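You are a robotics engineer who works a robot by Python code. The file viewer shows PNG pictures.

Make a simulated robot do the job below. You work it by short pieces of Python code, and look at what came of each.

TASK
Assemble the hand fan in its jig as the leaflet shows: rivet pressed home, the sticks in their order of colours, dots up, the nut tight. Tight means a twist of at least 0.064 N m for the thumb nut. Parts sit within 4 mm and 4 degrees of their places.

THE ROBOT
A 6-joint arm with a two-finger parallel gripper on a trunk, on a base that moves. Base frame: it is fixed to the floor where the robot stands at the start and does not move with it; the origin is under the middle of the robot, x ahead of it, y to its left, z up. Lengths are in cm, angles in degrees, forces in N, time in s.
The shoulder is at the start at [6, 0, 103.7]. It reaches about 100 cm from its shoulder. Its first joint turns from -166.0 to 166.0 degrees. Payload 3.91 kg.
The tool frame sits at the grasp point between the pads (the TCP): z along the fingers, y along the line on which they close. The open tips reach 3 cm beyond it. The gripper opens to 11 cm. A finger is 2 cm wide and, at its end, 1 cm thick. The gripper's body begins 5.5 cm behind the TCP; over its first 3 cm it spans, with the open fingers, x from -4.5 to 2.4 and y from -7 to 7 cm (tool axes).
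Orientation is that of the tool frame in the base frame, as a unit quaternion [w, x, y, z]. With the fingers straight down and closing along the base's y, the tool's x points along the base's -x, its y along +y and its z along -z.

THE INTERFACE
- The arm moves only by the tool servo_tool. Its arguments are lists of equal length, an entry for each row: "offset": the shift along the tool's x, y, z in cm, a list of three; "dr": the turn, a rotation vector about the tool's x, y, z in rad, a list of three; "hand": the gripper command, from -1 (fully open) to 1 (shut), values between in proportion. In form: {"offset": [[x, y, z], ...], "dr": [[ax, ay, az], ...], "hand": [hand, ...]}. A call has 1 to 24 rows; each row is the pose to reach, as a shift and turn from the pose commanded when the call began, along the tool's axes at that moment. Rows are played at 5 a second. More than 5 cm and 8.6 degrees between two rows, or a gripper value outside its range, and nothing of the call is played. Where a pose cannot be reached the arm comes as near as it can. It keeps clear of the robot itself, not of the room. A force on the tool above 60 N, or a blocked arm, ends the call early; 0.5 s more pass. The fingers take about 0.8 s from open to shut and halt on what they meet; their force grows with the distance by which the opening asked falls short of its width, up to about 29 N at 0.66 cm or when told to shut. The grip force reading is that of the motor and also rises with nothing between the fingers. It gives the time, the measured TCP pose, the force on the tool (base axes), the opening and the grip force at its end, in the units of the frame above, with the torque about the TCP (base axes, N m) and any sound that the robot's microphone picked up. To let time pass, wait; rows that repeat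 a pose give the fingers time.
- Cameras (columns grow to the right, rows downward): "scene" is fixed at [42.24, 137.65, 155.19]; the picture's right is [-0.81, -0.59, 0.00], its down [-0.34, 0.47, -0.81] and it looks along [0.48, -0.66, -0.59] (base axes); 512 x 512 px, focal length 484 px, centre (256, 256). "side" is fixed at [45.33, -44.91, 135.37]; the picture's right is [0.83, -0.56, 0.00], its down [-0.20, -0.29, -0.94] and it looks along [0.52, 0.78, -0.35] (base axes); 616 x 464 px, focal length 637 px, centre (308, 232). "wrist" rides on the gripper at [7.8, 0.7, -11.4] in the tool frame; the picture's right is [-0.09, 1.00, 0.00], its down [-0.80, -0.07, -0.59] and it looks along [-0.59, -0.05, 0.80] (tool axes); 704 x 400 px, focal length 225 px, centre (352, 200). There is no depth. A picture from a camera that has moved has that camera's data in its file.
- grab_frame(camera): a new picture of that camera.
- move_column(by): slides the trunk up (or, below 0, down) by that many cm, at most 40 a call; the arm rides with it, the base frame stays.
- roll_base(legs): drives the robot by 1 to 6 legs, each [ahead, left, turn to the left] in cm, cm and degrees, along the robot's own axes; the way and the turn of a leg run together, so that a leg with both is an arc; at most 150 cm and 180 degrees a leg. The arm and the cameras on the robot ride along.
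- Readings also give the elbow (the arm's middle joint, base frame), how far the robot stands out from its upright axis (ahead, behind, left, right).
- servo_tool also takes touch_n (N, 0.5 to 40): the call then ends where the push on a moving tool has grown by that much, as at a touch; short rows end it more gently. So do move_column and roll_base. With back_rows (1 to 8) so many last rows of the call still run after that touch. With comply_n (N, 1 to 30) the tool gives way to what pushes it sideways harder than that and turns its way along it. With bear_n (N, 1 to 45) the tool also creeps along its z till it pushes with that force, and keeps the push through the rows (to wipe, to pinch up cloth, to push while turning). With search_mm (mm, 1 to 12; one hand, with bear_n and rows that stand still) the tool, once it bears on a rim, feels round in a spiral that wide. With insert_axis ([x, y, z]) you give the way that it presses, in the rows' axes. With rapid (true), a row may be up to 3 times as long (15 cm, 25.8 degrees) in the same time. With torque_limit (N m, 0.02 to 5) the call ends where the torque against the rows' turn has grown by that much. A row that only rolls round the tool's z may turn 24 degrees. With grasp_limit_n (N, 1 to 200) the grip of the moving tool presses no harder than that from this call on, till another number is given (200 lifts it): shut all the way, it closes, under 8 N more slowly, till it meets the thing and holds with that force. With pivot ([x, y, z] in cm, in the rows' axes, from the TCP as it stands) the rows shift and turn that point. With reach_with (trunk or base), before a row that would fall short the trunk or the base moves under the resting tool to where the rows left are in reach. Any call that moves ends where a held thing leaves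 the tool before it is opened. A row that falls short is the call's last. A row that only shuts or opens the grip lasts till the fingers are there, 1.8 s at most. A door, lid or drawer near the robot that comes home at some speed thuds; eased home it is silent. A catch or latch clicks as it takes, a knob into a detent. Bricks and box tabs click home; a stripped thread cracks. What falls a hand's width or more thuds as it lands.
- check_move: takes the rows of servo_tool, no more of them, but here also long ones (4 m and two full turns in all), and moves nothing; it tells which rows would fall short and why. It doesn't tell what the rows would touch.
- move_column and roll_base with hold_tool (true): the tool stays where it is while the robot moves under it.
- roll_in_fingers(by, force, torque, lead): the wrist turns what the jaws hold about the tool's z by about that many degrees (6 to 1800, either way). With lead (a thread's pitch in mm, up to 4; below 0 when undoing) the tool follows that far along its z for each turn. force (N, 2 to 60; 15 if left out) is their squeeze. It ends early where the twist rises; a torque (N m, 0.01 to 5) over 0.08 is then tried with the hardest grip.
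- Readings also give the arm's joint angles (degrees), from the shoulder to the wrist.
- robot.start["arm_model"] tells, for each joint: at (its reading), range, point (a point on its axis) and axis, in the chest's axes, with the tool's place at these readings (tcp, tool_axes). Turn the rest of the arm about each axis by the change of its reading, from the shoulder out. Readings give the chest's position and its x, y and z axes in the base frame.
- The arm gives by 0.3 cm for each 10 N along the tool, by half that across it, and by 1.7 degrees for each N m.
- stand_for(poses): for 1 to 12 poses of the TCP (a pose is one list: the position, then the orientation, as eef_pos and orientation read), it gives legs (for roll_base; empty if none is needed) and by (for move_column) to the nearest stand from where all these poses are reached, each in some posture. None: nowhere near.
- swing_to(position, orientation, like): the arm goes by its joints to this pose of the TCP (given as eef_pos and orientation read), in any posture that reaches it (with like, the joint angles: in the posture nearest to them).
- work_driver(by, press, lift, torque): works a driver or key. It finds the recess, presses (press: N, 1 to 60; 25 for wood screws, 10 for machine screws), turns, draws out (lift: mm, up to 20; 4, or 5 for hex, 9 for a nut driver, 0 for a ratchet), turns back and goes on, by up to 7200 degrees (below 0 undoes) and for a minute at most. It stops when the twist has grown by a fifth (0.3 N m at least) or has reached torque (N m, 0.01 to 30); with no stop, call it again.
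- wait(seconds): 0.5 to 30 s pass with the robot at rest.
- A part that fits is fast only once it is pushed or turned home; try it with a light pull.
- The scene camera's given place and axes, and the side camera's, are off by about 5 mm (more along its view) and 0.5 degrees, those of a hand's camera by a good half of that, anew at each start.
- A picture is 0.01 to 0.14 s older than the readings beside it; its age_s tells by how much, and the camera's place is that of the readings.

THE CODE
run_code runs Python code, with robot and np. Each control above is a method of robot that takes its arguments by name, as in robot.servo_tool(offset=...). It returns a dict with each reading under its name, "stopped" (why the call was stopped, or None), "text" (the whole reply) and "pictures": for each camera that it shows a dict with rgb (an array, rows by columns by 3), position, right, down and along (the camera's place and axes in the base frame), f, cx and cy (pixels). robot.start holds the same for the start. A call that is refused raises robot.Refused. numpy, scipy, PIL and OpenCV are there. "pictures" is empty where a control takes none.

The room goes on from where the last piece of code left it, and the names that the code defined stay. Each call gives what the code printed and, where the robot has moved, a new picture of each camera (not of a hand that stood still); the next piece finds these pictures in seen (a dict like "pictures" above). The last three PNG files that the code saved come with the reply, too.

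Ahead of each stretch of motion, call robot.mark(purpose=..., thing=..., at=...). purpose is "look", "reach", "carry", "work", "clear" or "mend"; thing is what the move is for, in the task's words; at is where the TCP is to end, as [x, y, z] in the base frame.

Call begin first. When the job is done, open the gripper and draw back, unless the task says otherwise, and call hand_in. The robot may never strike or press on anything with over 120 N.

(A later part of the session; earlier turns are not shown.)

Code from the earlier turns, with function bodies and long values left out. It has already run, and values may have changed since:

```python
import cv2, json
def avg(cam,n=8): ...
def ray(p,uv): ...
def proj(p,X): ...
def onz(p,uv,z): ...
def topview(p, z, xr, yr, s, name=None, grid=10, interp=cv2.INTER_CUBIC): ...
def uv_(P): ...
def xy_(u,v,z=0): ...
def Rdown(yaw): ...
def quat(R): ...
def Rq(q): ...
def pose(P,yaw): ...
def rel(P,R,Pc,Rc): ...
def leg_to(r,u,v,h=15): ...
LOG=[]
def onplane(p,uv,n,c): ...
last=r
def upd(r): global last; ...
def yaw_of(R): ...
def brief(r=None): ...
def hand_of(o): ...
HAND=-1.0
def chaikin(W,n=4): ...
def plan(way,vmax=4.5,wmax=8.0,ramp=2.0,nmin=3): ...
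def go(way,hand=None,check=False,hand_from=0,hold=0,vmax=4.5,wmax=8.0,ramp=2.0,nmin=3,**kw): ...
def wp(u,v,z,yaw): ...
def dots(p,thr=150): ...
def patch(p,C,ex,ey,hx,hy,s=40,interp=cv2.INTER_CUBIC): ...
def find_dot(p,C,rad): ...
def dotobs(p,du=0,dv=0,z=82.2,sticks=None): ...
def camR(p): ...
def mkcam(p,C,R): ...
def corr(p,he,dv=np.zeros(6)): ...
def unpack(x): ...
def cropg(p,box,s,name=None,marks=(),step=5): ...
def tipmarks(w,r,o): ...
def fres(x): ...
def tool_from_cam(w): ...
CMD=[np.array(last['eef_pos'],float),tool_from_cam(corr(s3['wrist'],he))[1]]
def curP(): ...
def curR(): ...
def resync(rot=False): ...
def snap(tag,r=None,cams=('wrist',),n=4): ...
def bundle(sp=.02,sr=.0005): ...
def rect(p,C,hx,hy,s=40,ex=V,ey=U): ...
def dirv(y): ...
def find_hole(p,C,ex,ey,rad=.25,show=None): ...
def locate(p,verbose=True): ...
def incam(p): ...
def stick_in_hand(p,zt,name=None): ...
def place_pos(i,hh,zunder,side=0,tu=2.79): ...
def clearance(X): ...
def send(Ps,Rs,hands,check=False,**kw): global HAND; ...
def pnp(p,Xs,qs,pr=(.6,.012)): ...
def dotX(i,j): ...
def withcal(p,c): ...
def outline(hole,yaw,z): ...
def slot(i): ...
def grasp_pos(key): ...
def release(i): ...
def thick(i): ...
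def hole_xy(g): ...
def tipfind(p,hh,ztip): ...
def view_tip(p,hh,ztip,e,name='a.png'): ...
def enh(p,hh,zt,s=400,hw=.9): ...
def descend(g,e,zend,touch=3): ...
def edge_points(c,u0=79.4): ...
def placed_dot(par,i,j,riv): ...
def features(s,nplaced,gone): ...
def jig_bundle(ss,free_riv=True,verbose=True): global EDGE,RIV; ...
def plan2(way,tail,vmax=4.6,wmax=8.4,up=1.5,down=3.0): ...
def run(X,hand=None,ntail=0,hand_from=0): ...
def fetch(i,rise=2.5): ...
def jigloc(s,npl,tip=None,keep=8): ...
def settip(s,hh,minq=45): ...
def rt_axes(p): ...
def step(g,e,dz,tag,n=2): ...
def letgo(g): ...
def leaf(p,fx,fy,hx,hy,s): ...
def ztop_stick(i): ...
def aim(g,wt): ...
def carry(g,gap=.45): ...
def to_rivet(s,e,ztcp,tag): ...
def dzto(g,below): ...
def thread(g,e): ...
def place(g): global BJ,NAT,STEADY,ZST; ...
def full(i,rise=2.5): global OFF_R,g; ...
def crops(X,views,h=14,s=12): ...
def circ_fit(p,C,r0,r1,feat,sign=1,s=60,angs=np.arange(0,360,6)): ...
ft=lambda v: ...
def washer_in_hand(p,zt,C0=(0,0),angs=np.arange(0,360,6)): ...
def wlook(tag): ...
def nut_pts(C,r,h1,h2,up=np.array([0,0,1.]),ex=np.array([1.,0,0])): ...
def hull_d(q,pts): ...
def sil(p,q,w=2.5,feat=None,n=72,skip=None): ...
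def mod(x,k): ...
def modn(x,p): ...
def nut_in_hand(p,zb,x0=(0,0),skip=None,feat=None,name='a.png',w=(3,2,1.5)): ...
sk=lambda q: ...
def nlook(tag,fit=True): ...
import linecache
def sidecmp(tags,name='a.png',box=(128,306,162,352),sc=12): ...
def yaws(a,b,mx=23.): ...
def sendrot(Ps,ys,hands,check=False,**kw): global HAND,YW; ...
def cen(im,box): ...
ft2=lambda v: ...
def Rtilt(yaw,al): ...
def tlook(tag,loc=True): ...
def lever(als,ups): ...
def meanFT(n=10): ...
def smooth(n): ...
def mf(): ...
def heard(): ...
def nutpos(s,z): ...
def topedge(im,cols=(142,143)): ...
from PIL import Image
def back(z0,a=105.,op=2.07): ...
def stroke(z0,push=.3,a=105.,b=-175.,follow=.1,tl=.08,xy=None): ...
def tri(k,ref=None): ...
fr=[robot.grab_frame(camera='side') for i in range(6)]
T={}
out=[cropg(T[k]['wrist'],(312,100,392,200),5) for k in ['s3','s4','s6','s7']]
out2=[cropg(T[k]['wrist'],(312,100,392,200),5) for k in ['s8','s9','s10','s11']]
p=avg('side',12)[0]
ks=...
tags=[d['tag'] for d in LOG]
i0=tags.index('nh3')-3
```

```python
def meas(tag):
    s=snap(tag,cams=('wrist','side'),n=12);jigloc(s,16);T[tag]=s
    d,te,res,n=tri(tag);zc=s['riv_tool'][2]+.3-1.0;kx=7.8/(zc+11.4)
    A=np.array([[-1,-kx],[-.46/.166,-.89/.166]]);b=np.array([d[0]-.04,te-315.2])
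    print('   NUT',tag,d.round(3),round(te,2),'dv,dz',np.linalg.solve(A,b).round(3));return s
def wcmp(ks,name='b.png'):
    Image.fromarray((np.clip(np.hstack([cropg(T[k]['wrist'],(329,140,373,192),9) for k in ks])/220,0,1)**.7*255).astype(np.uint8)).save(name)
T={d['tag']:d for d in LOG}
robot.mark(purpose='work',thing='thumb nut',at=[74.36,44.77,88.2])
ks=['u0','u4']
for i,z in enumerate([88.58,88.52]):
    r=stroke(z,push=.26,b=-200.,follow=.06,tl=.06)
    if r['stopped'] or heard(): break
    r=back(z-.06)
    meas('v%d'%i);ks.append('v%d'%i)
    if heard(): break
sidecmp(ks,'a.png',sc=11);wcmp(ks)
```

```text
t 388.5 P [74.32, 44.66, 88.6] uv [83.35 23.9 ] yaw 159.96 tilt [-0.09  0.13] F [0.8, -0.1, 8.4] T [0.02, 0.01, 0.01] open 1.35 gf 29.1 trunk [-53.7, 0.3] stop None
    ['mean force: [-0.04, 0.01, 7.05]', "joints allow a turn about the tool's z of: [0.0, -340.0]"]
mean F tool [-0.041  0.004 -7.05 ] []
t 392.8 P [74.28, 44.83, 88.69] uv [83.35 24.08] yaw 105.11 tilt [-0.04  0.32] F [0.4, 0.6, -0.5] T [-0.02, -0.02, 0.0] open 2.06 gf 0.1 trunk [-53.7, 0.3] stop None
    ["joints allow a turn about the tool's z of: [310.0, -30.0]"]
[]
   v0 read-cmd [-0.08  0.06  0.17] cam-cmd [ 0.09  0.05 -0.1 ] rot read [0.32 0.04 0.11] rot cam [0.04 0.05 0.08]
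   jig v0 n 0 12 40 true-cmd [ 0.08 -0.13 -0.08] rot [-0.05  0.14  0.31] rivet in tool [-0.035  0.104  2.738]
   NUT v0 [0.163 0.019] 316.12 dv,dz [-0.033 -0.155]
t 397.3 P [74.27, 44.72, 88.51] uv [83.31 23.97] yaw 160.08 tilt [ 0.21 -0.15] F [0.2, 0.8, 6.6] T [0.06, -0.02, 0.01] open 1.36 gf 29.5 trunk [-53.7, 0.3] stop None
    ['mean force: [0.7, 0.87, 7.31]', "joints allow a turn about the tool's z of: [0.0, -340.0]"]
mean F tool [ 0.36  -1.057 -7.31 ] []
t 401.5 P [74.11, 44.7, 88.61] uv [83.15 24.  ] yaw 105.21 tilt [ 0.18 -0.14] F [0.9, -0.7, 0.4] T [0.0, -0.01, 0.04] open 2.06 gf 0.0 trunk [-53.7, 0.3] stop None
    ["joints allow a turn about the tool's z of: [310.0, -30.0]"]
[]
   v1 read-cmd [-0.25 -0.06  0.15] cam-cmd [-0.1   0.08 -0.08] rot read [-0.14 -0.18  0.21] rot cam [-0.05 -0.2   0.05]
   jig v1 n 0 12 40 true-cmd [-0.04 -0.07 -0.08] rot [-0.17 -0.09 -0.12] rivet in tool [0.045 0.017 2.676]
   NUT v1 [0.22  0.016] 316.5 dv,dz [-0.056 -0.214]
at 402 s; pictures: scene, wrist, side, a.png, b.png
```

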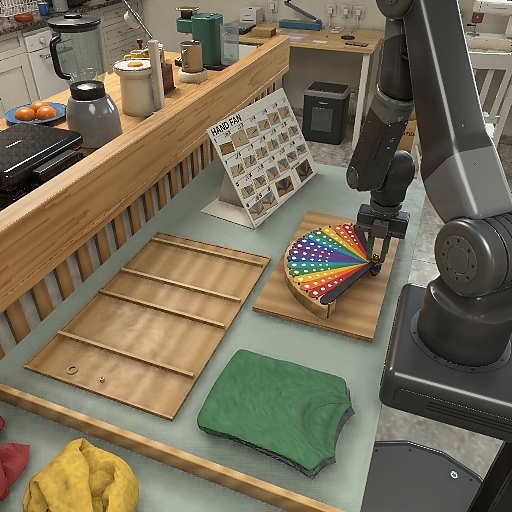

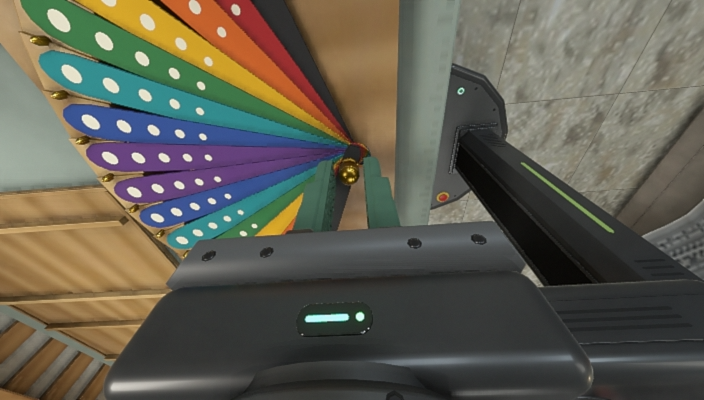

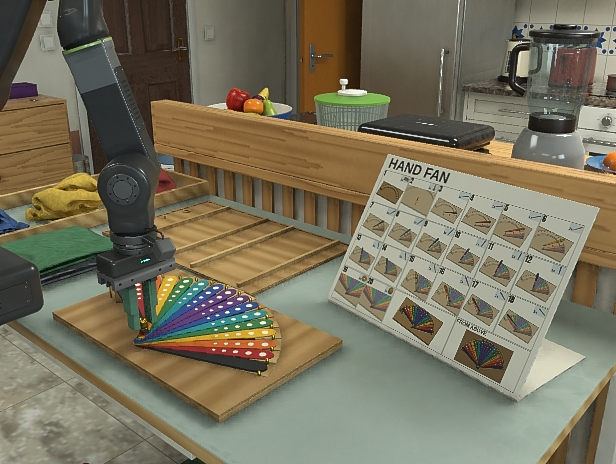

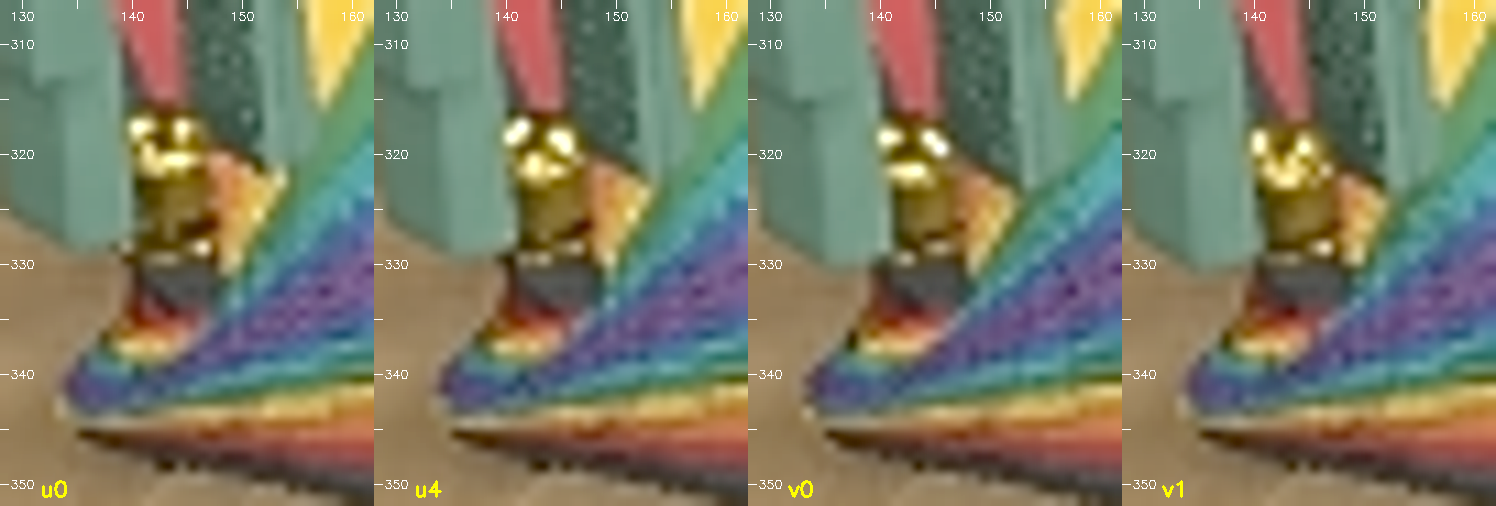

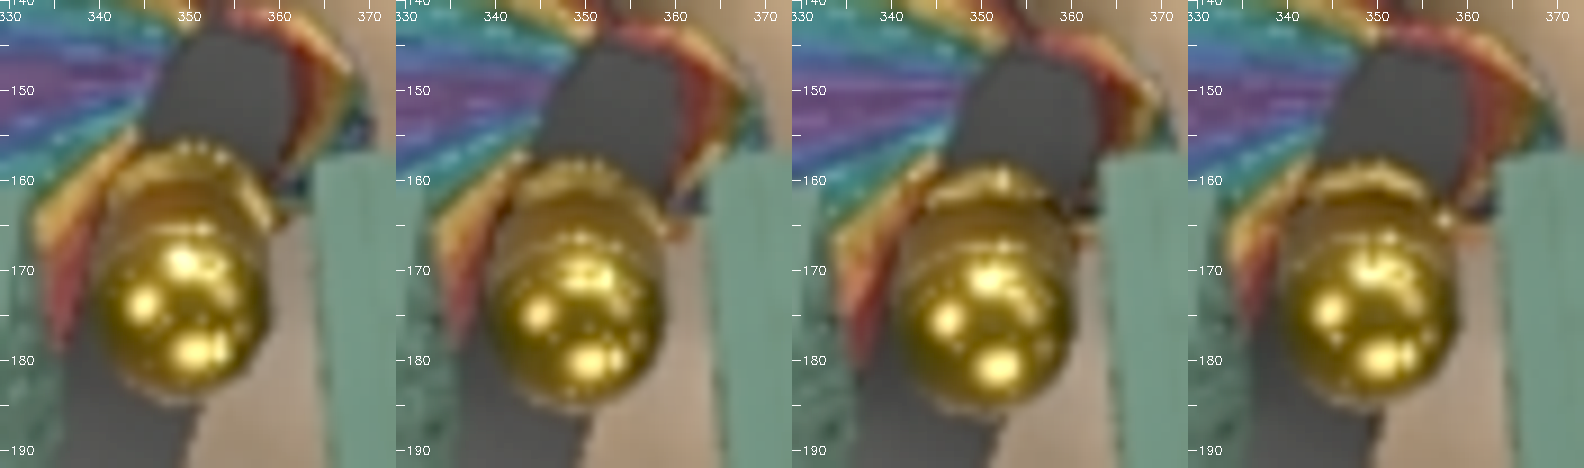

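```python
robot.mark(purpose='work',thing='thumb nut',at=[74.36,44.77,88.15])
ks=['v1']
for i,z in enumerate([88.56,88.50,88.44]):
    r=stroke(z,push=.26,b=-200.,follow=.06,tl=.06)
    if r['stopped'] or heard(): break
    r=back(z-.06)
    meas('w%d'%i);ks.append('w%d'%i)
    if heard(): break
sidecmp(ks,'a.png',sc=11);wcmp(ks)
```

```text
t 407.4 P [74.33, 44.69, 88.72] uv [83.36 23.93] yaw 160.19 tilt [-0.13 -0.09] F [-0.2, 0.6, 7.0] T [0.02, 0.03, 0.02] open 1.4 gf 29.6 trunk [-53.7, 0.3] stop None
    ['mean force: [-0.7, 0.54, 7.2]', "joints allow a turn about the tool's z of: [0.0, -340.0]"]
mean F tool [-0.842 -0.268 -7.2  ] []
t 411.4 P [74.27, 44.85, 88.55] uv [83.35 24.1 ] yaw 105.27 tilt [-0.09  0.07] F [0.5, 0.0, -0.1] T [-0.01, 0.01, 0.02] open 2.07 gf 0.0 trunk [-53.7, 0.3] stop None
    ["joints allow a turn about the tool's z of: [310.0, -30.0]"]
[]
   w0 read-cmd [-0.09  0.09  0.05] cam-cmd [-0.19 -0.04 -0.05] rot read [0.07 0.09 0.27] rot cam [-0.18  0.11  0.02]
   jig w0 n 0 12 41 true-cmd [-0.09 -0.06 -0.19] rot [-0.25 -0.01  0.01] rivet in tool [ 0.062 -0.04   2.607]
   NUT w0 [ 0.215 -0.003] 316.52 dv,dz [-0.044 -0.225]
t 417.2 P [74.3, 44.74, 88.55] uv [83.35 23.99] yaw 159.96 tilt [ 0.11 -0.02] F [-0.6, -0.2, 7.7] T [-0.02, 0.05, -0.02] open 1.39 gf 29.5 trunk [-53.7, 0.3] stop None
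    ['mean force: [0.15, -0.19, 7.39]', "joints allow a turn about the tool's z of: [0.0, -340.0]"]
mean F tool [ 0.206  0.127 -7.39 ] []
t 421.2 P [74.32, 44.73, 88.53] uv [83.36 23.97] yaw 105.11 tilt [-0.18  0.14] F [-0.3, -0.1, -0.4] T [0.01, -0.01, 0.02] open 2.12 gf 0.1 trunk [-53.7, 0.3] stop None
    ["joints allow a turn about the tool's z of: [310.0, -30.0]"]
[]
   w1 read-cmd [-0.04 -0.04  0.09] cam-cmd [ 0.11 -0.01 -0.07] rot read [0.14 0.18 0.11] rot cam [-0.09  0.06 -0.08]
   jig w1 n 0 12 41 true-cmd [ 0.01 -0.07 -0.09] rot [-0.13  0.09 -0.21] rivet in tool [0.036 0.056 2.641]
   NUT w1 [ 0.185 -0.03 ] 316.65 dv,dz [ 0.019 -0.28 ]
t 427.8 P [74.3, 44.74, 88.59] uv [83.35 23.99] yaw 160.30 tilt [ 0.11 -0.02] F [0.1, -0.1, 7.1] T [0.01, -0.02, 0.02] open 1.37 gf 29.5 trunk [-53.7, 0.3] stop None
    ['mean force: [0.04, -0.12, 6.91]', "joints allow a turn about the tool's z of: [0.0, -340.0]"]
mean F tool [ 0.079  0.099 -6.91 ] []
t 432.0 P [74.28, 44.75, 88.53] uv [83.33 24.  ] yaw 105.27 tilt [ 0.18 -0.14] F [0.0, -0.3, -0.1] T [-0.02, -0.01, 0.0] open 2.03 gf 0.0 trunk [-53.7, 0.3] stop None
    ["joints allow a turn about the tool's z of: [310.0, -30.0]"]
[]
   w2 read-cmd [-0.08 -0.02  0.15] cam-cmd [0.01 0.03 0.02] rot read [-0.14 -0.18  0.27] rot cam [-0.29 -0.22 -0.02]
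   jig w2 n 0 12 41 true-cmd [ 0.02 -0.1  -0.  ] rot [-0.36 -0.07 -0.  ] rivet in tool [-0.01   0.056  2.67 ]
   NUT w2 [0.172 0.034] 316.7 dv,dz [ 0.043 -0.301]
at 432 s; pictures: scene, wrist, side, a.png, b.png
```

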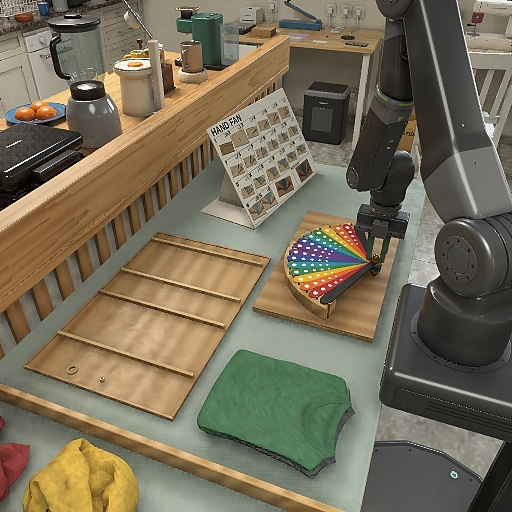

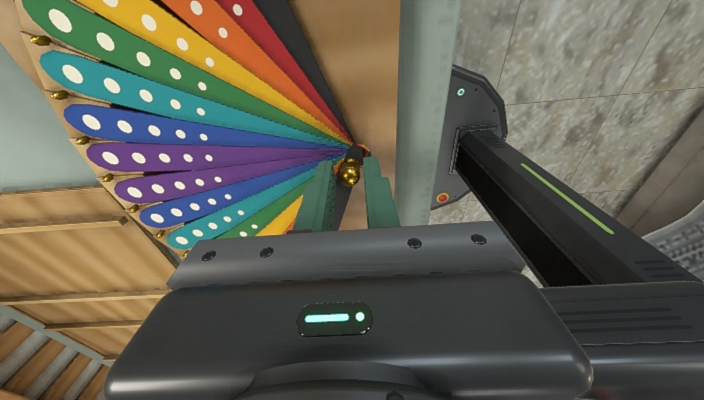

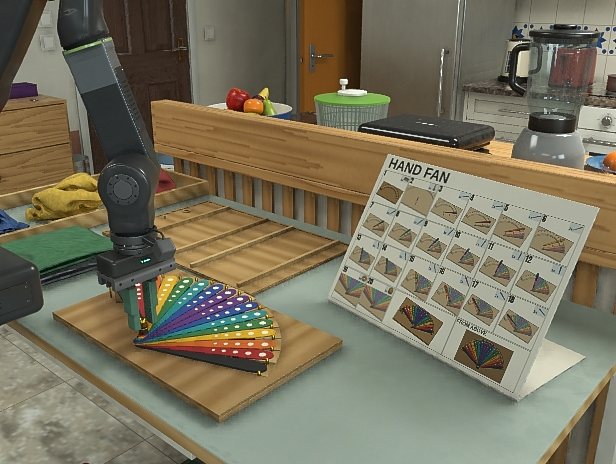

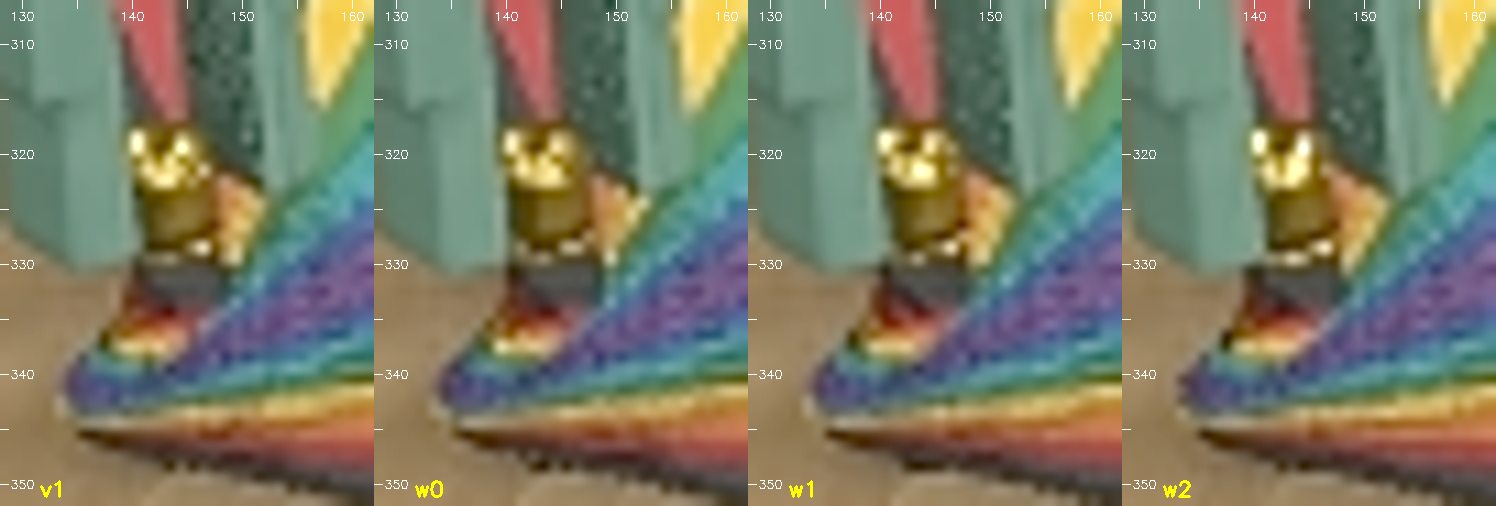

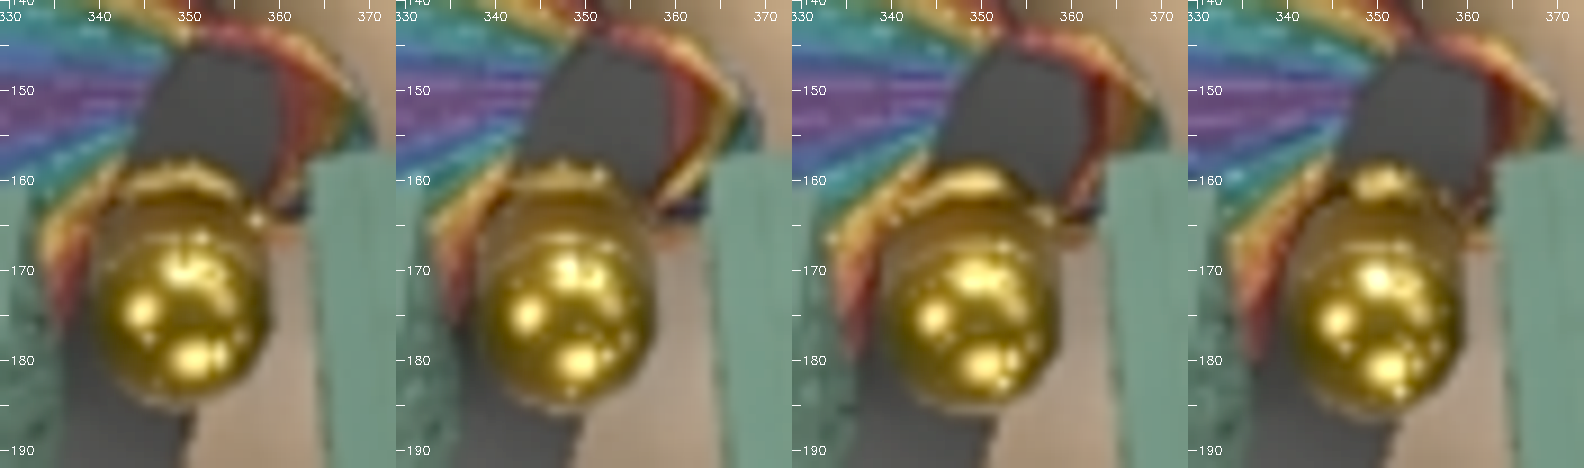

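```python
def raw(rows,hand=1.,**kw):
    """rows: list of (dz_down, deg clockwise) from the commanded pose"""
    global HAND
    r=robot.servo_tool(offset=[[0,0,float(a)] for a,b in rows],dr=[[0,0,float(np.radians(b))] for a,b in rows],hand=[float(hand)]*len(rows),**kw)
    upd(r);HAND=hand;brief();return r
robot.mark(purpose='work',thing='thumb nut',at=[74.36,44.77,88.2])
xy=CMD[0][:2].copy();z0=88.56
r=sendrot([np.r_[xy,z0]]*2+[np.r_[xy,z0-.2]]+[np.r_[xy,z0-.38]]*3,[105]*6,[HAND]+[1]*5);brief()
t0=last['time_s']
r=raw([(0,8*(i+1)) for i in range(10)],torque_limit=.03);print(last['time_s']-t0,r['stopped'])
```

```text
t 433.7 P [74.25, 44.77, 88.73] uv [83.31 24.03] yaw 105.11 tilt [ 0.18 -0.14] F [-0.3, 0.2, 9.7] T [0.01, 0.0, -0.01] open 1.34 gf 28.5 trunk [-53.7, 0.3] stop None
    ['mean force: [-0.34, 0.42, 9.66]', "joints allow a turn about the tool's z of: [310.0, -30.0]"]
t 434.5 P [74.24, 44.79, 88.74] uv [83.3  24.05] yaw 102.50 tilt [ 0.34 -0.13] F [-0.3, 0.4, 2.3] T [-0.01, -0.06, 0.01] open 1.34 gf 28.9 trunk [-53.7, 0.3] stop stopped in row 2: the torque grew by the amount asked; the commanded pose is now the measured one
    ["joints allow a turn about the tool's z of: [300.0, -40.0]", 'stopped in row 2: the torque grew by the amount asked; the commanded pose is now the measured one']
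0.8000000000000114 stopped in row 2: the torque grew by the amount asked; the commanded pose is now the measured one
at 435 s; pictures: scene, wrist, side
```

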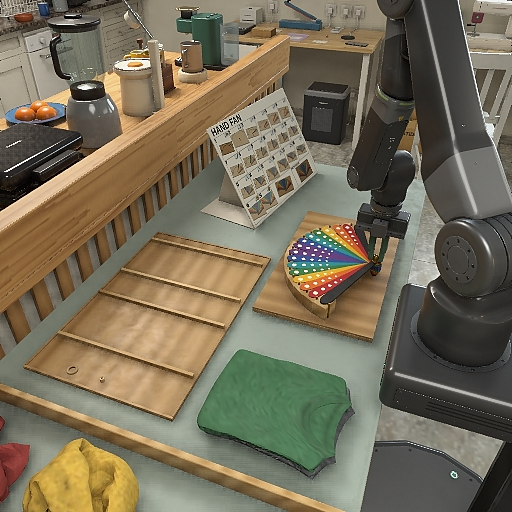

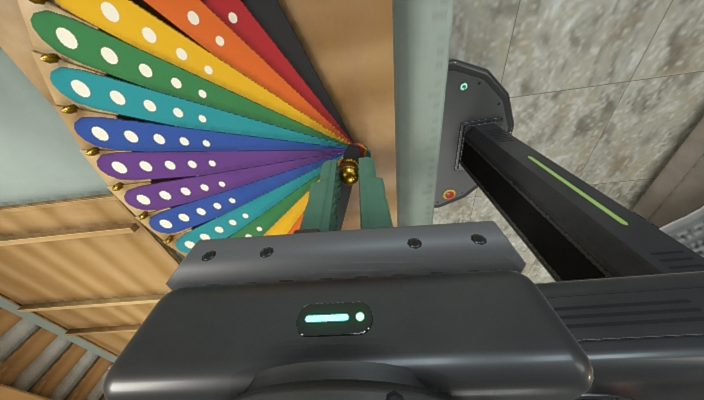

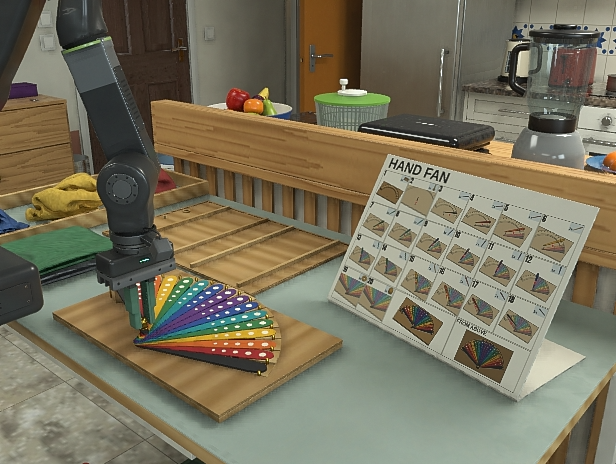

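```python
t0=last['time_s']
r=raw([(.2,0),(.36,0),(.36,0)]+[(.36+.002*i,5*(i+1)) for i in range(19)]+[(.4,95)]*2,torque_limit=.07);print(last['time_s']-t0,r['stopped'])
```

```text
t 441.0 P [74.21, 44.8, 88.69] uv [83.28 24.07] yaw 7.45 tilt [ 0.36 -0.21] F [0.2, -0.3, 10.6] T [0.01, -0.02, 0.03] open 1.34 gf 28.9 trunk [-53.7, 0.3] stop None
    ['mean force: [-0.36, 0.13, 10.47]', "joints allow a turn about the tool's z of: [210.0, -130.0]"]
6.5 None
at 441 s; pictures: scene, wrist, side
```

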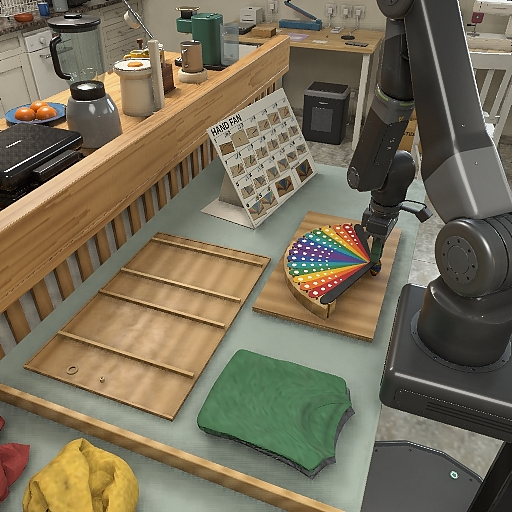

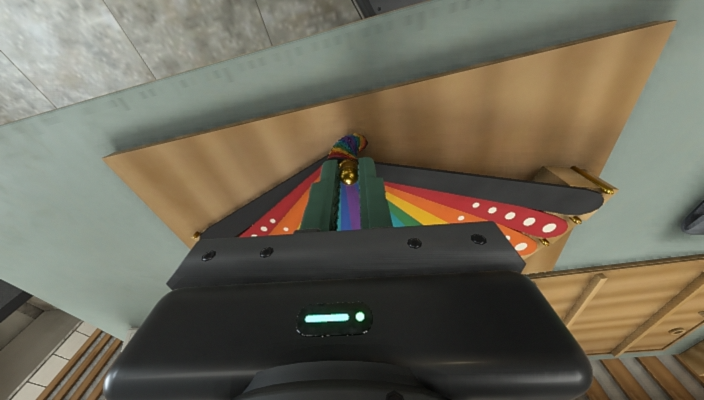

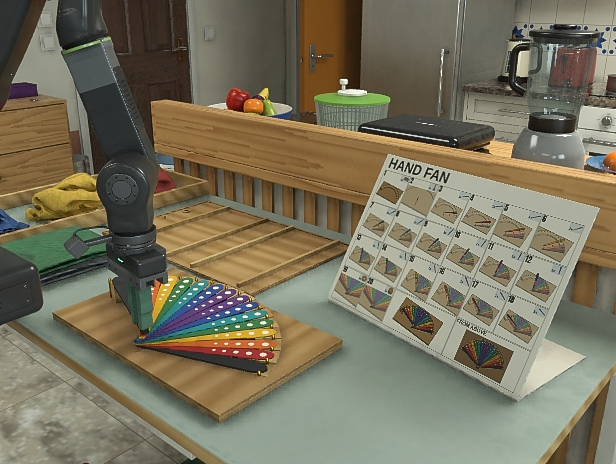

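```python
CMD[0]=np.array([74.29,44.83,88.23]);CMD[1]=Rq(last['orientation']);YW=7.3
C0=np.array([74.36,44.765]);R=Rdown(YW)
robot.mark(purpose='reach',thing='thumb nut',at=[74.36,44.77,89.3])
h1,h2=hand_of(1.9),hand_of(.72)
Z=[88.5,88.55,88.6,89.3,90.0,90.1,90.1,90.1,89.9,89.6,89.3,89.3,89.3,89.3]
Hs=[1,h1,h1,h1,h1,h2,h2,h2]+[h2]*6
r=send([np.r_[C0,z] for z in Z],[R]*len(Z),Hs);brief();print(heard())
s=snap('x0',cams=('wrist','side'),n=8);T['x0']=s
Image.fromarray((np.clip(cropg(s['wrist'],(319,130,383,200),12)/220,0,1)**.7*255).astype(np.uint8)).save('a.png')
```

```text
t 444.3 P [74.25, 44.61, 89.7] uv [83.27 23.87] yaw 7.45 tilt [-0.01  0.23] F [0.0, -0.5, 12.3] T [0.01, -0.02, 0.05] open 0.8 gf 1.7 trunk [-53.7, 0.3] stop None
    ['mean force: [0.04, 0.05, 12.51]', "joints allow a turn about the tool's z of: [210.0, -130.0]"]
[]
   x0 read-cmd [-0.11 -0.16  0.4 ] cam-cmd [-0.03 -0.14  0.29] rot read [0.23 0.01 0.15] rot cam [ 0.31  0.07 -0.11]
at 444 s; pictures: scene, wrist, side, a.png
```

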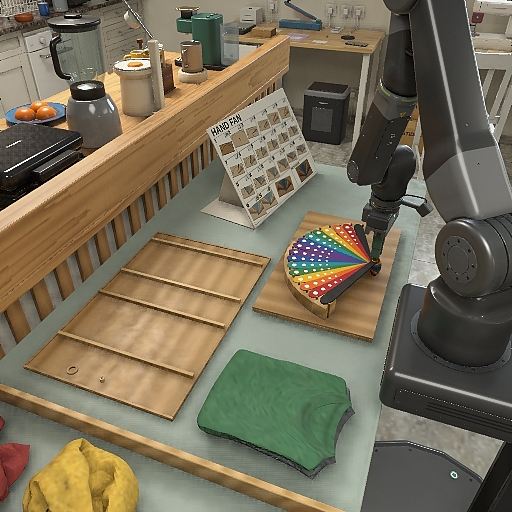

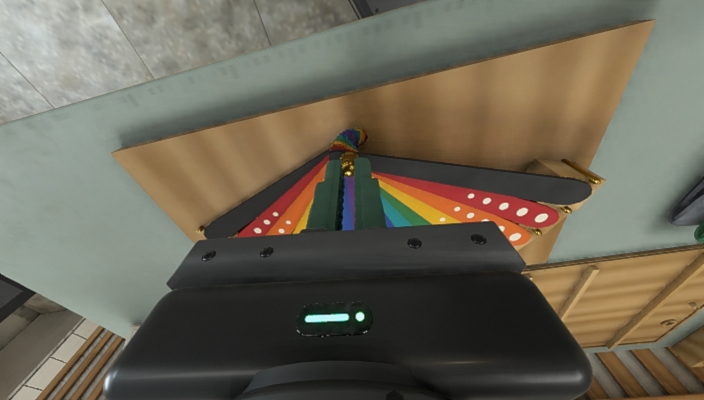

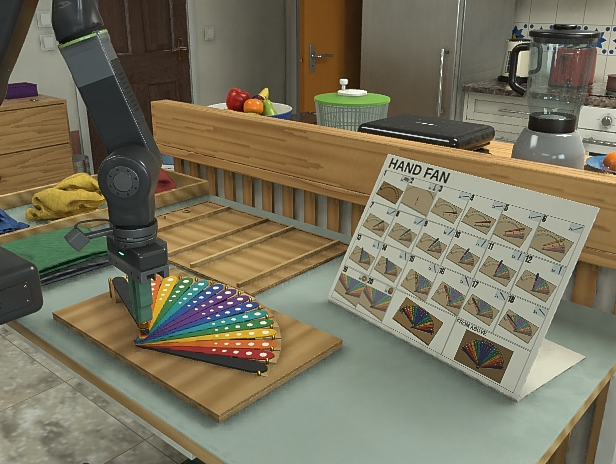

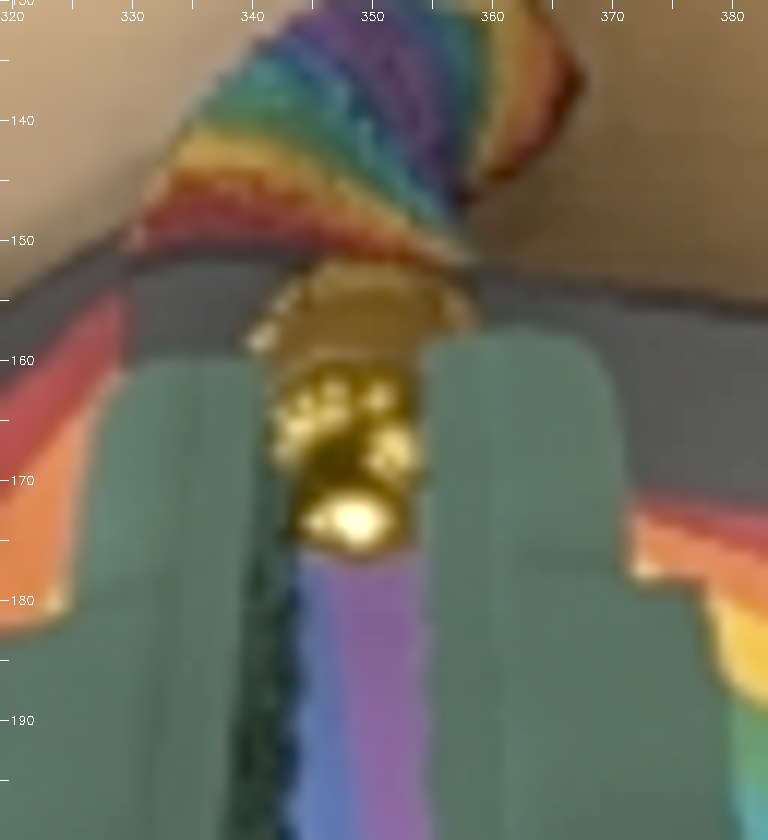

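```python
robot.mark(purpose='work',thing='thumb nut',at=[74.36,44.77,89.3])
t0=last['time_s']
r=raw([(.3,0),(.55,0),(.55,0)]+[(.55,4*(i+1)) for i in range(12)]+[(.55,48)]*2,hand=HAND,torque_limit=.078);print(last['time_s']-t0,r['stopped'],heard())
```

```text
t 449.8 P [74.37, 44.63, 89.59] uv [83.39 23.86] yaw -40.50 tilt [ 0.39 -0.27] F [-0.2, -1.3, 26.2] T [-0.03, 0.02, -0.03] open 1.0 gf 8.1 trunk [-53.7, 0.3] stop None
    ['mean force: [-0.45, -0.14, 27.29]', "joints allow a turn about the tool's z of: [160.0, -180.0]"]
5.5 None []
at 450 s; pictures: scene, wrist, side
```

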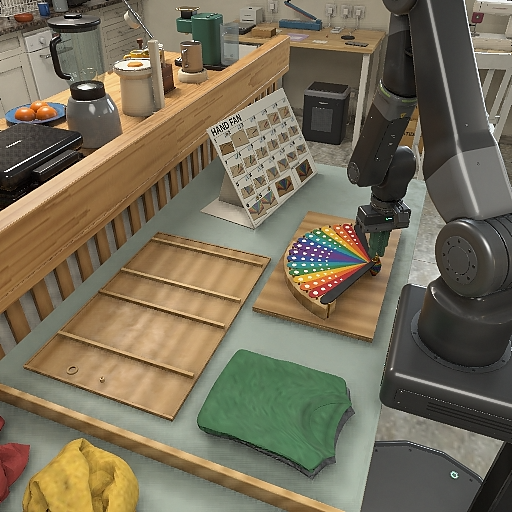

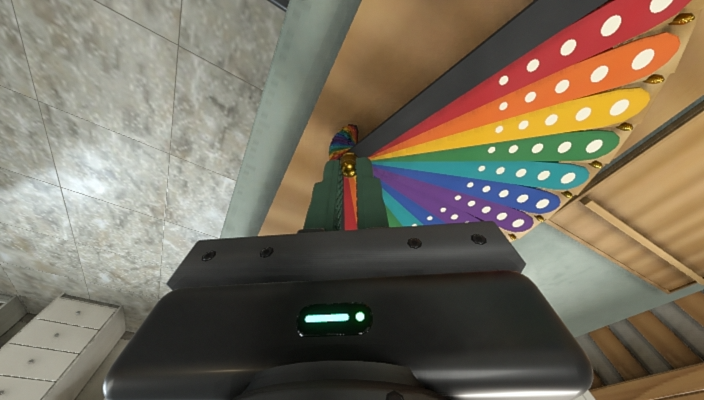

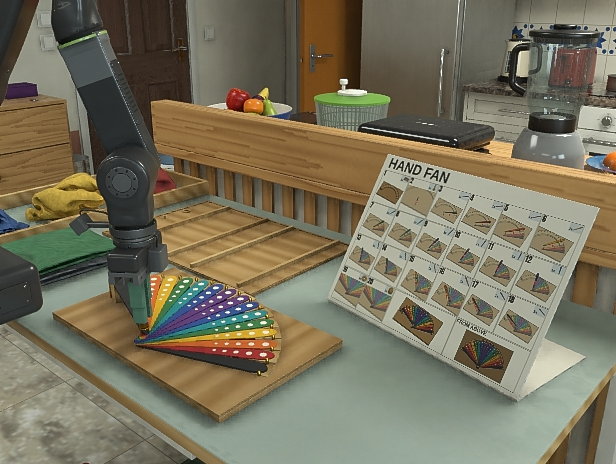

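```python
YW=7.3-48;CMD[0]=np.r_[C0,88.75];CMD[1]=Rdown(YW);R=Rdown(YW)
def zrows(Z,Hs,**kw):
    r=send([np.r_[C0,z] for z in Z],[CMD[1]]*len(Z),Hs,**kw);brief();print('   ',heard());return r
h=hand_of(1.15)
r=zrows([89.1,89.4,89.45,89.45,89.45,89.35,89.24,89.24,89.24,89.24],[HAND,HAND]+[h]*8)
```

```text
t 451.9 P [74.4, 44.55, 89.52] uv [83.4  23.78] yaw -41.11 tilt [0.05 0.47] F [0.6, -0.6, 5.6] T [0.01, -0.01, -0.03] open 1.29 gf 7.4 trunk [-53.7, 0.3] stop None
    ['mean force: [0.06, -0.06, 6.54]', "joints allow a turn about the tool's z of: [160.0, -180.0]"]
    []
at 452 s; pictures: scene, wrist, side
```

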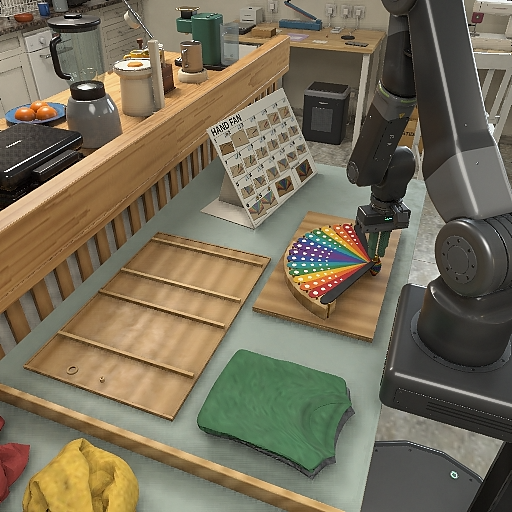

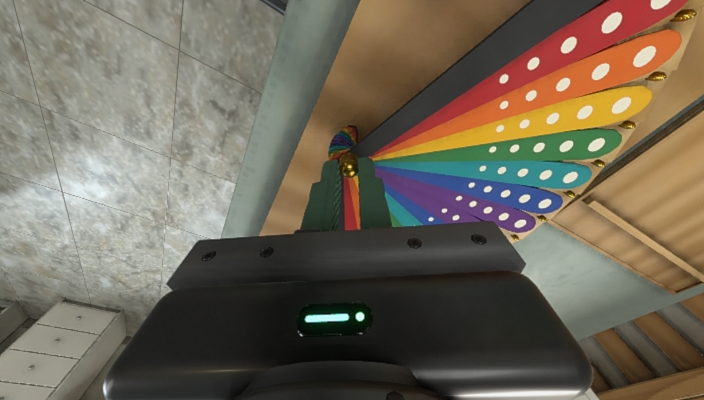

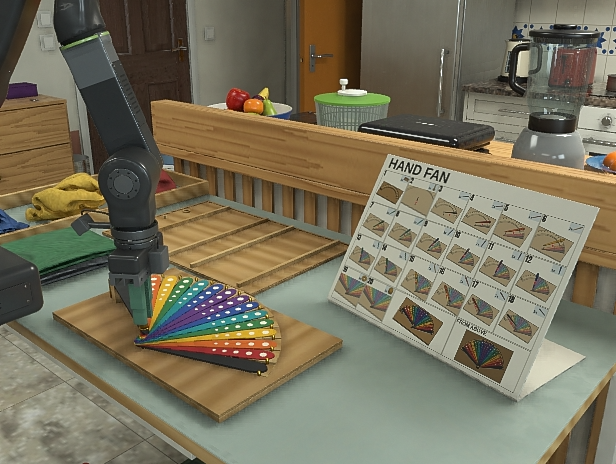

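```python
r=zrows([89.13,89.13,89.13,89.13,88.98,88.85,88.85,88.85],[HAND,HAND]+[1]*6,grasp_limit_n=13)
if 1.15<last['opening']<1.35:
    r=zrows([88.85,88.85,88.7,88.57,88.57,88.57],[1]*6,grasp_limit_n=23)
```

```text
t 453.6 P [74.33, 44.54, 89.33] uv [83.33 23.78] yaw -40.86 tilt [ 0.11 -0.04] F [0.4, -0.1, 14.8] T [0.03, 0.0, 0.01] open 1.37 gf 12.8 trunk [-53.7, 0.3] stop None
    ['mean force: [-0.76, 0.24, 14.92]', "joints allow a turn about the tool's z of: [160.0, -180.0]"]
    []
at 454 s; pictures: scene, wrist, side
```

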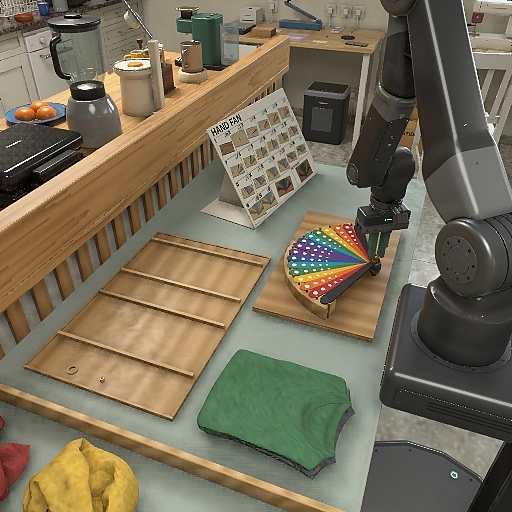

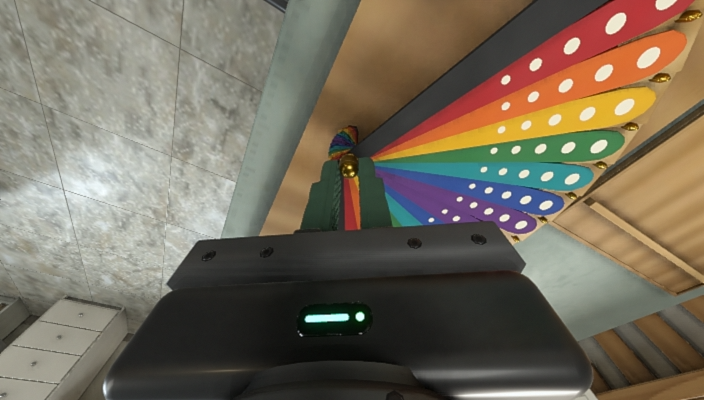

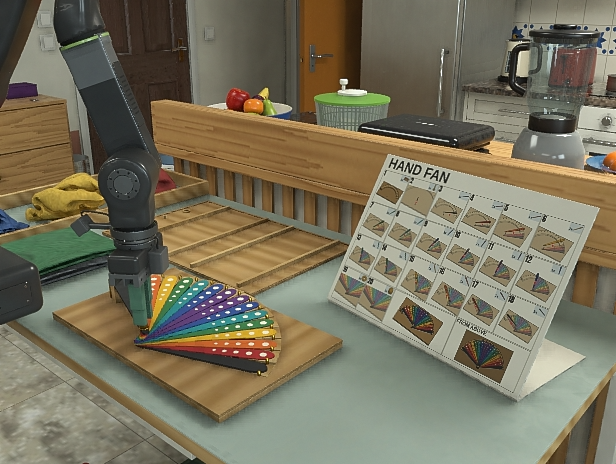

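```python
r=zrows([88.85,88.75,88.63,88.63,88.63],[1]*5,grasp_limit_n=200)
if 1.1<last['opening']<1.42 and last['force'][2]>17:
    t0=last['time_s']
    r=raw([(0,4*(i+1)) for i in range(18)]+[(0,72)]*2,torque_limit=.078);print(last['time_s']-t0,r['stopped'],heard())
```

```text
t 454.7 P [74.3, 44.52, 89.3] uv [83.29 23.77] yaw -40.86 tilt [0.29 0.13] F [1.1, 1.9, 20.3] T [0.1, -0.04, -0.03] open 1.33 gf 29.6 trunk [-53.7, 0.3] stop None
    ['mean force: [0.14, 0.81, 19.66]', "joints allow a turn about the tool's z of: [160.0, -180.0]"]
    []
t 455.8 P [74.46, 44.6, 89.43] uv [83.47 23.81] yaw -47.39 tilt [0. 0.] F [-0.4, 0.2, 6.3] T [0.0, 0.0, 0.02] open 1.26 gf 29.2 trunk [-53.7, 0.3] stop stopped in row 3: the torque grew by the amount asked; the commanded pose is now the measured one
    ["joints allow a turn about the tool's z of: [150.0, -190.0]", 'stopped in row 3: the torque grew by the amount asked; the commanded pose is now the measured one']
1.1000000000000227 stopped in row 3: the torque grew by the amount asked; the commanded pose is now the measured one []
at 456 s; pictures: scene, wrist, side
```

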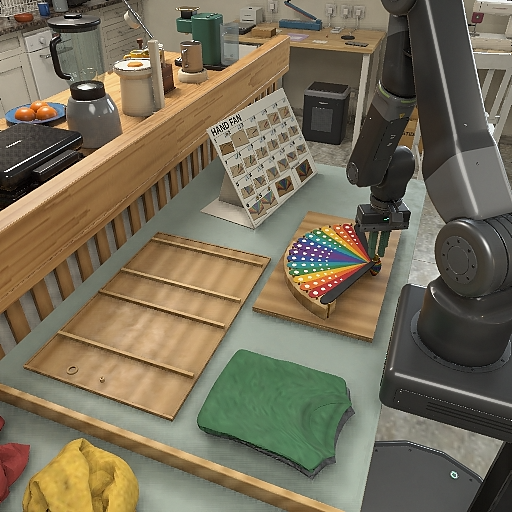

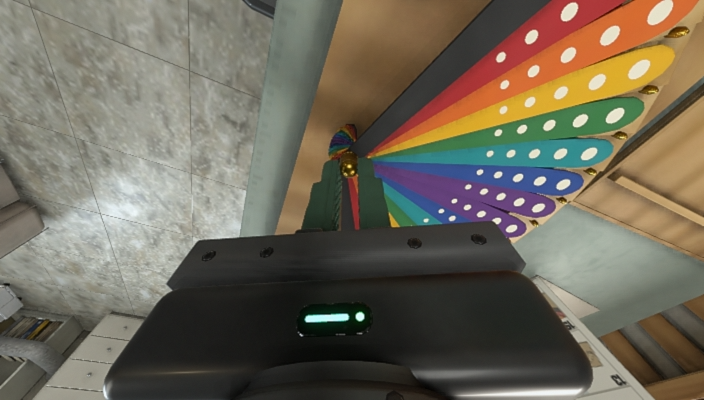

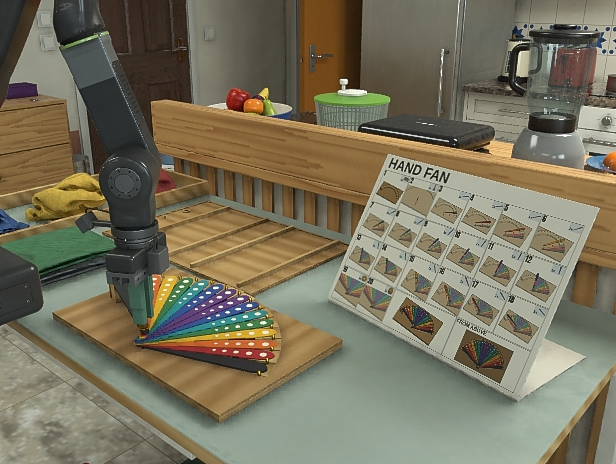

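```python
r=raw([(.25,0),(.5,0),(.5,0),(.5,0)])
if 1.1<last['opening']<1.42 and last['force'][2]>17:
    t0=last['time_s'];y0=yaw_of(Rq(last['orientation']))
    r=raw([(0,2*(i+1)) for i in range(18)]+[(0,36)]*2,torque_limit=.085);print(last['time_s']-t0,r['stopped'],heard(),'turned',y0-yaw_of(Rq(last['orientation'])))
```

```text
t 456.6 P [74.46, 44.6, 89.4] uv [83.47 23.81] yaw -47.39 tilt [ 0.06 -0.15] F [0.2, 1.0, 18.4] T [0.03, 0.02, -0.05] open 1.2 gf 28.8 trunk [-53.7, 0.3] stop None
    ['mean force: [-0.36, -0.14, 19.18]', "joints allow a turn about the tool's z of: [150.0, -190.0]"]
t 463.1 P [74.36, 44.67, 89.47] uv [83.39 23.9 ] yaw -83.27 tilt [ 0.26 -0.23] F [-0.7, 0.2, 20.6] T [0.07, 0.07, -0.01] open 1.2 gf 29.1 trunk [-53.7, 0.3] stop None
    ['mean force: [-0.18, -0.37, 19.18]', "joints allow a turn about the tool's z of: [120.0, -220.0]"]
6.5 None [] turned 35.877726791616546
at 463 s; pictures: scene, wrist, side
```

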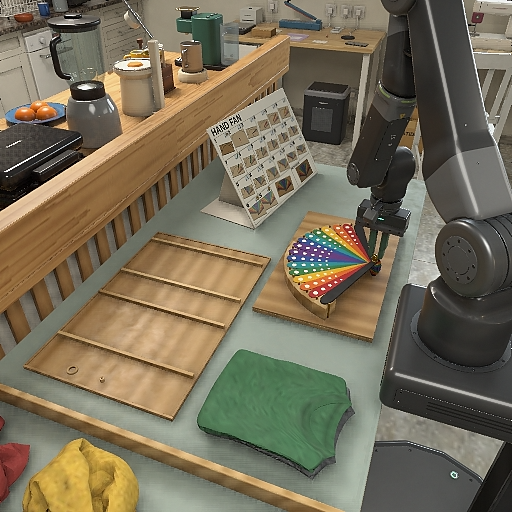

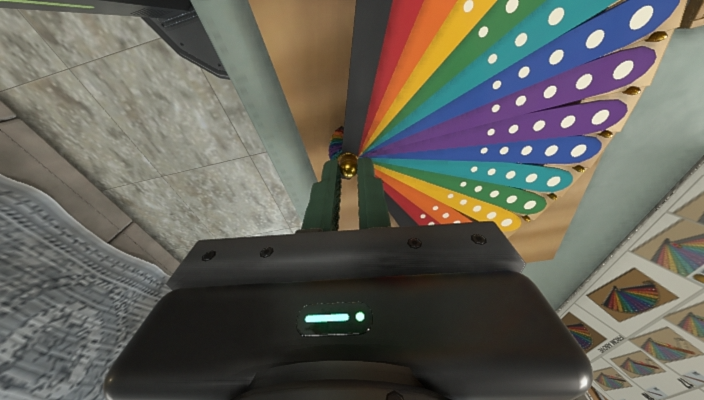

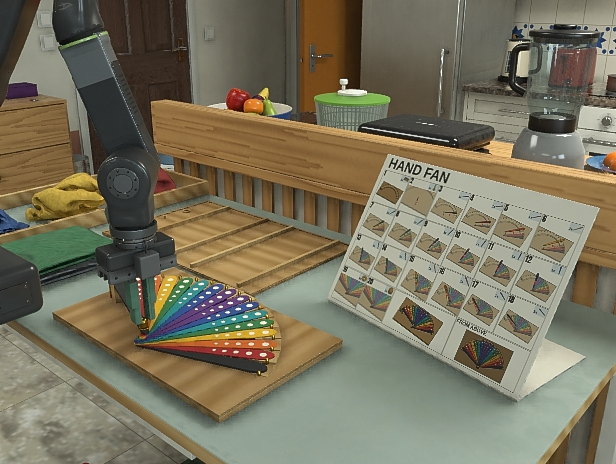

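```python
def rawq(rows,hand=1.,**kw):
    global HAND
    r=robot.servo_tool(offset=[[0,0,float(a)] for a,b in rows],dr=[[0,0,float(np.radians(b))] for a,b in rows],hand=[float(hand)]*len(rows),**kw)
    upd(r);HAND=hand;return r
print('baseline Tz',np.mean([d['r']['ft_torque'][2] for d in LOG[-70:]]).round(4))
r=raw([(.15,0),(.28,0),(.28,0)])
tz=[]
for i in range(14):
    r=rawq([(0,2.5)])
    tz.append(r['ft_torque'][2]);print(r['time_s'],round(yaw_of(Rq(r['orientation'])),1),r['force'],r['ft_torque'],r['opening'],heard())
    if heard() or r['stopped'] or r['force'][2]<18: break
    if len(tz)>=6 and np.mean(tz[-6:])>.083: break
    if len(tz)>=3 and np.mean(tz[-3:])>.11: break
print(np.mean(tz[-6:]),np.mean(tz))
```

```text
baseline Tz 0.0001
t 463.8 P [74.36, 44.65, 89.46] uv [83.38 23.88] yaw -83.27 tilt [ 0.26 -0.23] F [0.3, -0.2, 25.0] T [0.01, 0.0, -0.02] open 1.2 gf 29.1 trunk [-53.7, 0.3] stop None
    ["joints allow a turn about the tool's z of: [120.0, -220.0]"]
464.3 -85.4 [-0.3, -0.3, 28.0] [0.03, 0.06, 0.04] 1.2 []
464.7 -87.7 [-0.7, -0.7, 27.3] [-0.04, 0.02, 0.04] 1.2 []
465.1 -90.3 [0.4, -0.2, 27.5] [-0.02, 0.01, 0.04] 1.2 []
465.6 -93.1 [-0.1, 0.8, 26.9] [0.05, 0.0, 0.01] 1.2 []
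466.0 -95.4 [-0.7, -0.2, 27.2] [0.03, 0.07, 0.04] 1.25 []
466.4 -97.9 [0.2, -0.3, 26.7] [0.0, 0.05, 0.04] 1.25 []
466.8 -100.2 [-0.4, 0.1, 27.8] [0.03, 0.03, 0.04] 1.25 []
467.3 -103.1 [-1.1, 0.4, 26.7] [0.03, 0.05, 0.03] 1.25 []
467.7 -105.2 [-0.3, -0.1, 27.2] [-0.02, 0.0, 0.04] 1.25 []
468.3 -108.2 [-0.1, -0.3, 25.2] [0.03, 0.0, 0.04] 1.22 []
468.7 -110.5 [-0.7, 0.0, 27.4] [0.05, 0.02, 0.04] 1.21 []
469.1 -112.8 [-1.1, 0.5, 27.0] [0.04, 0.01, 0.05] 1.21 []
469.5 -115.3 [-1.1, 0.4, 27.5] [0.08, 0.02, 0.06] 1.21 []
469.9 -117.6 [-0.2, 0.0, 26.8] [0.06, -0.02, 0.03] 1.21 []
0.043333333333333335 0.038571428571428576
at 470 s; pictures: scene, wrist, side
```

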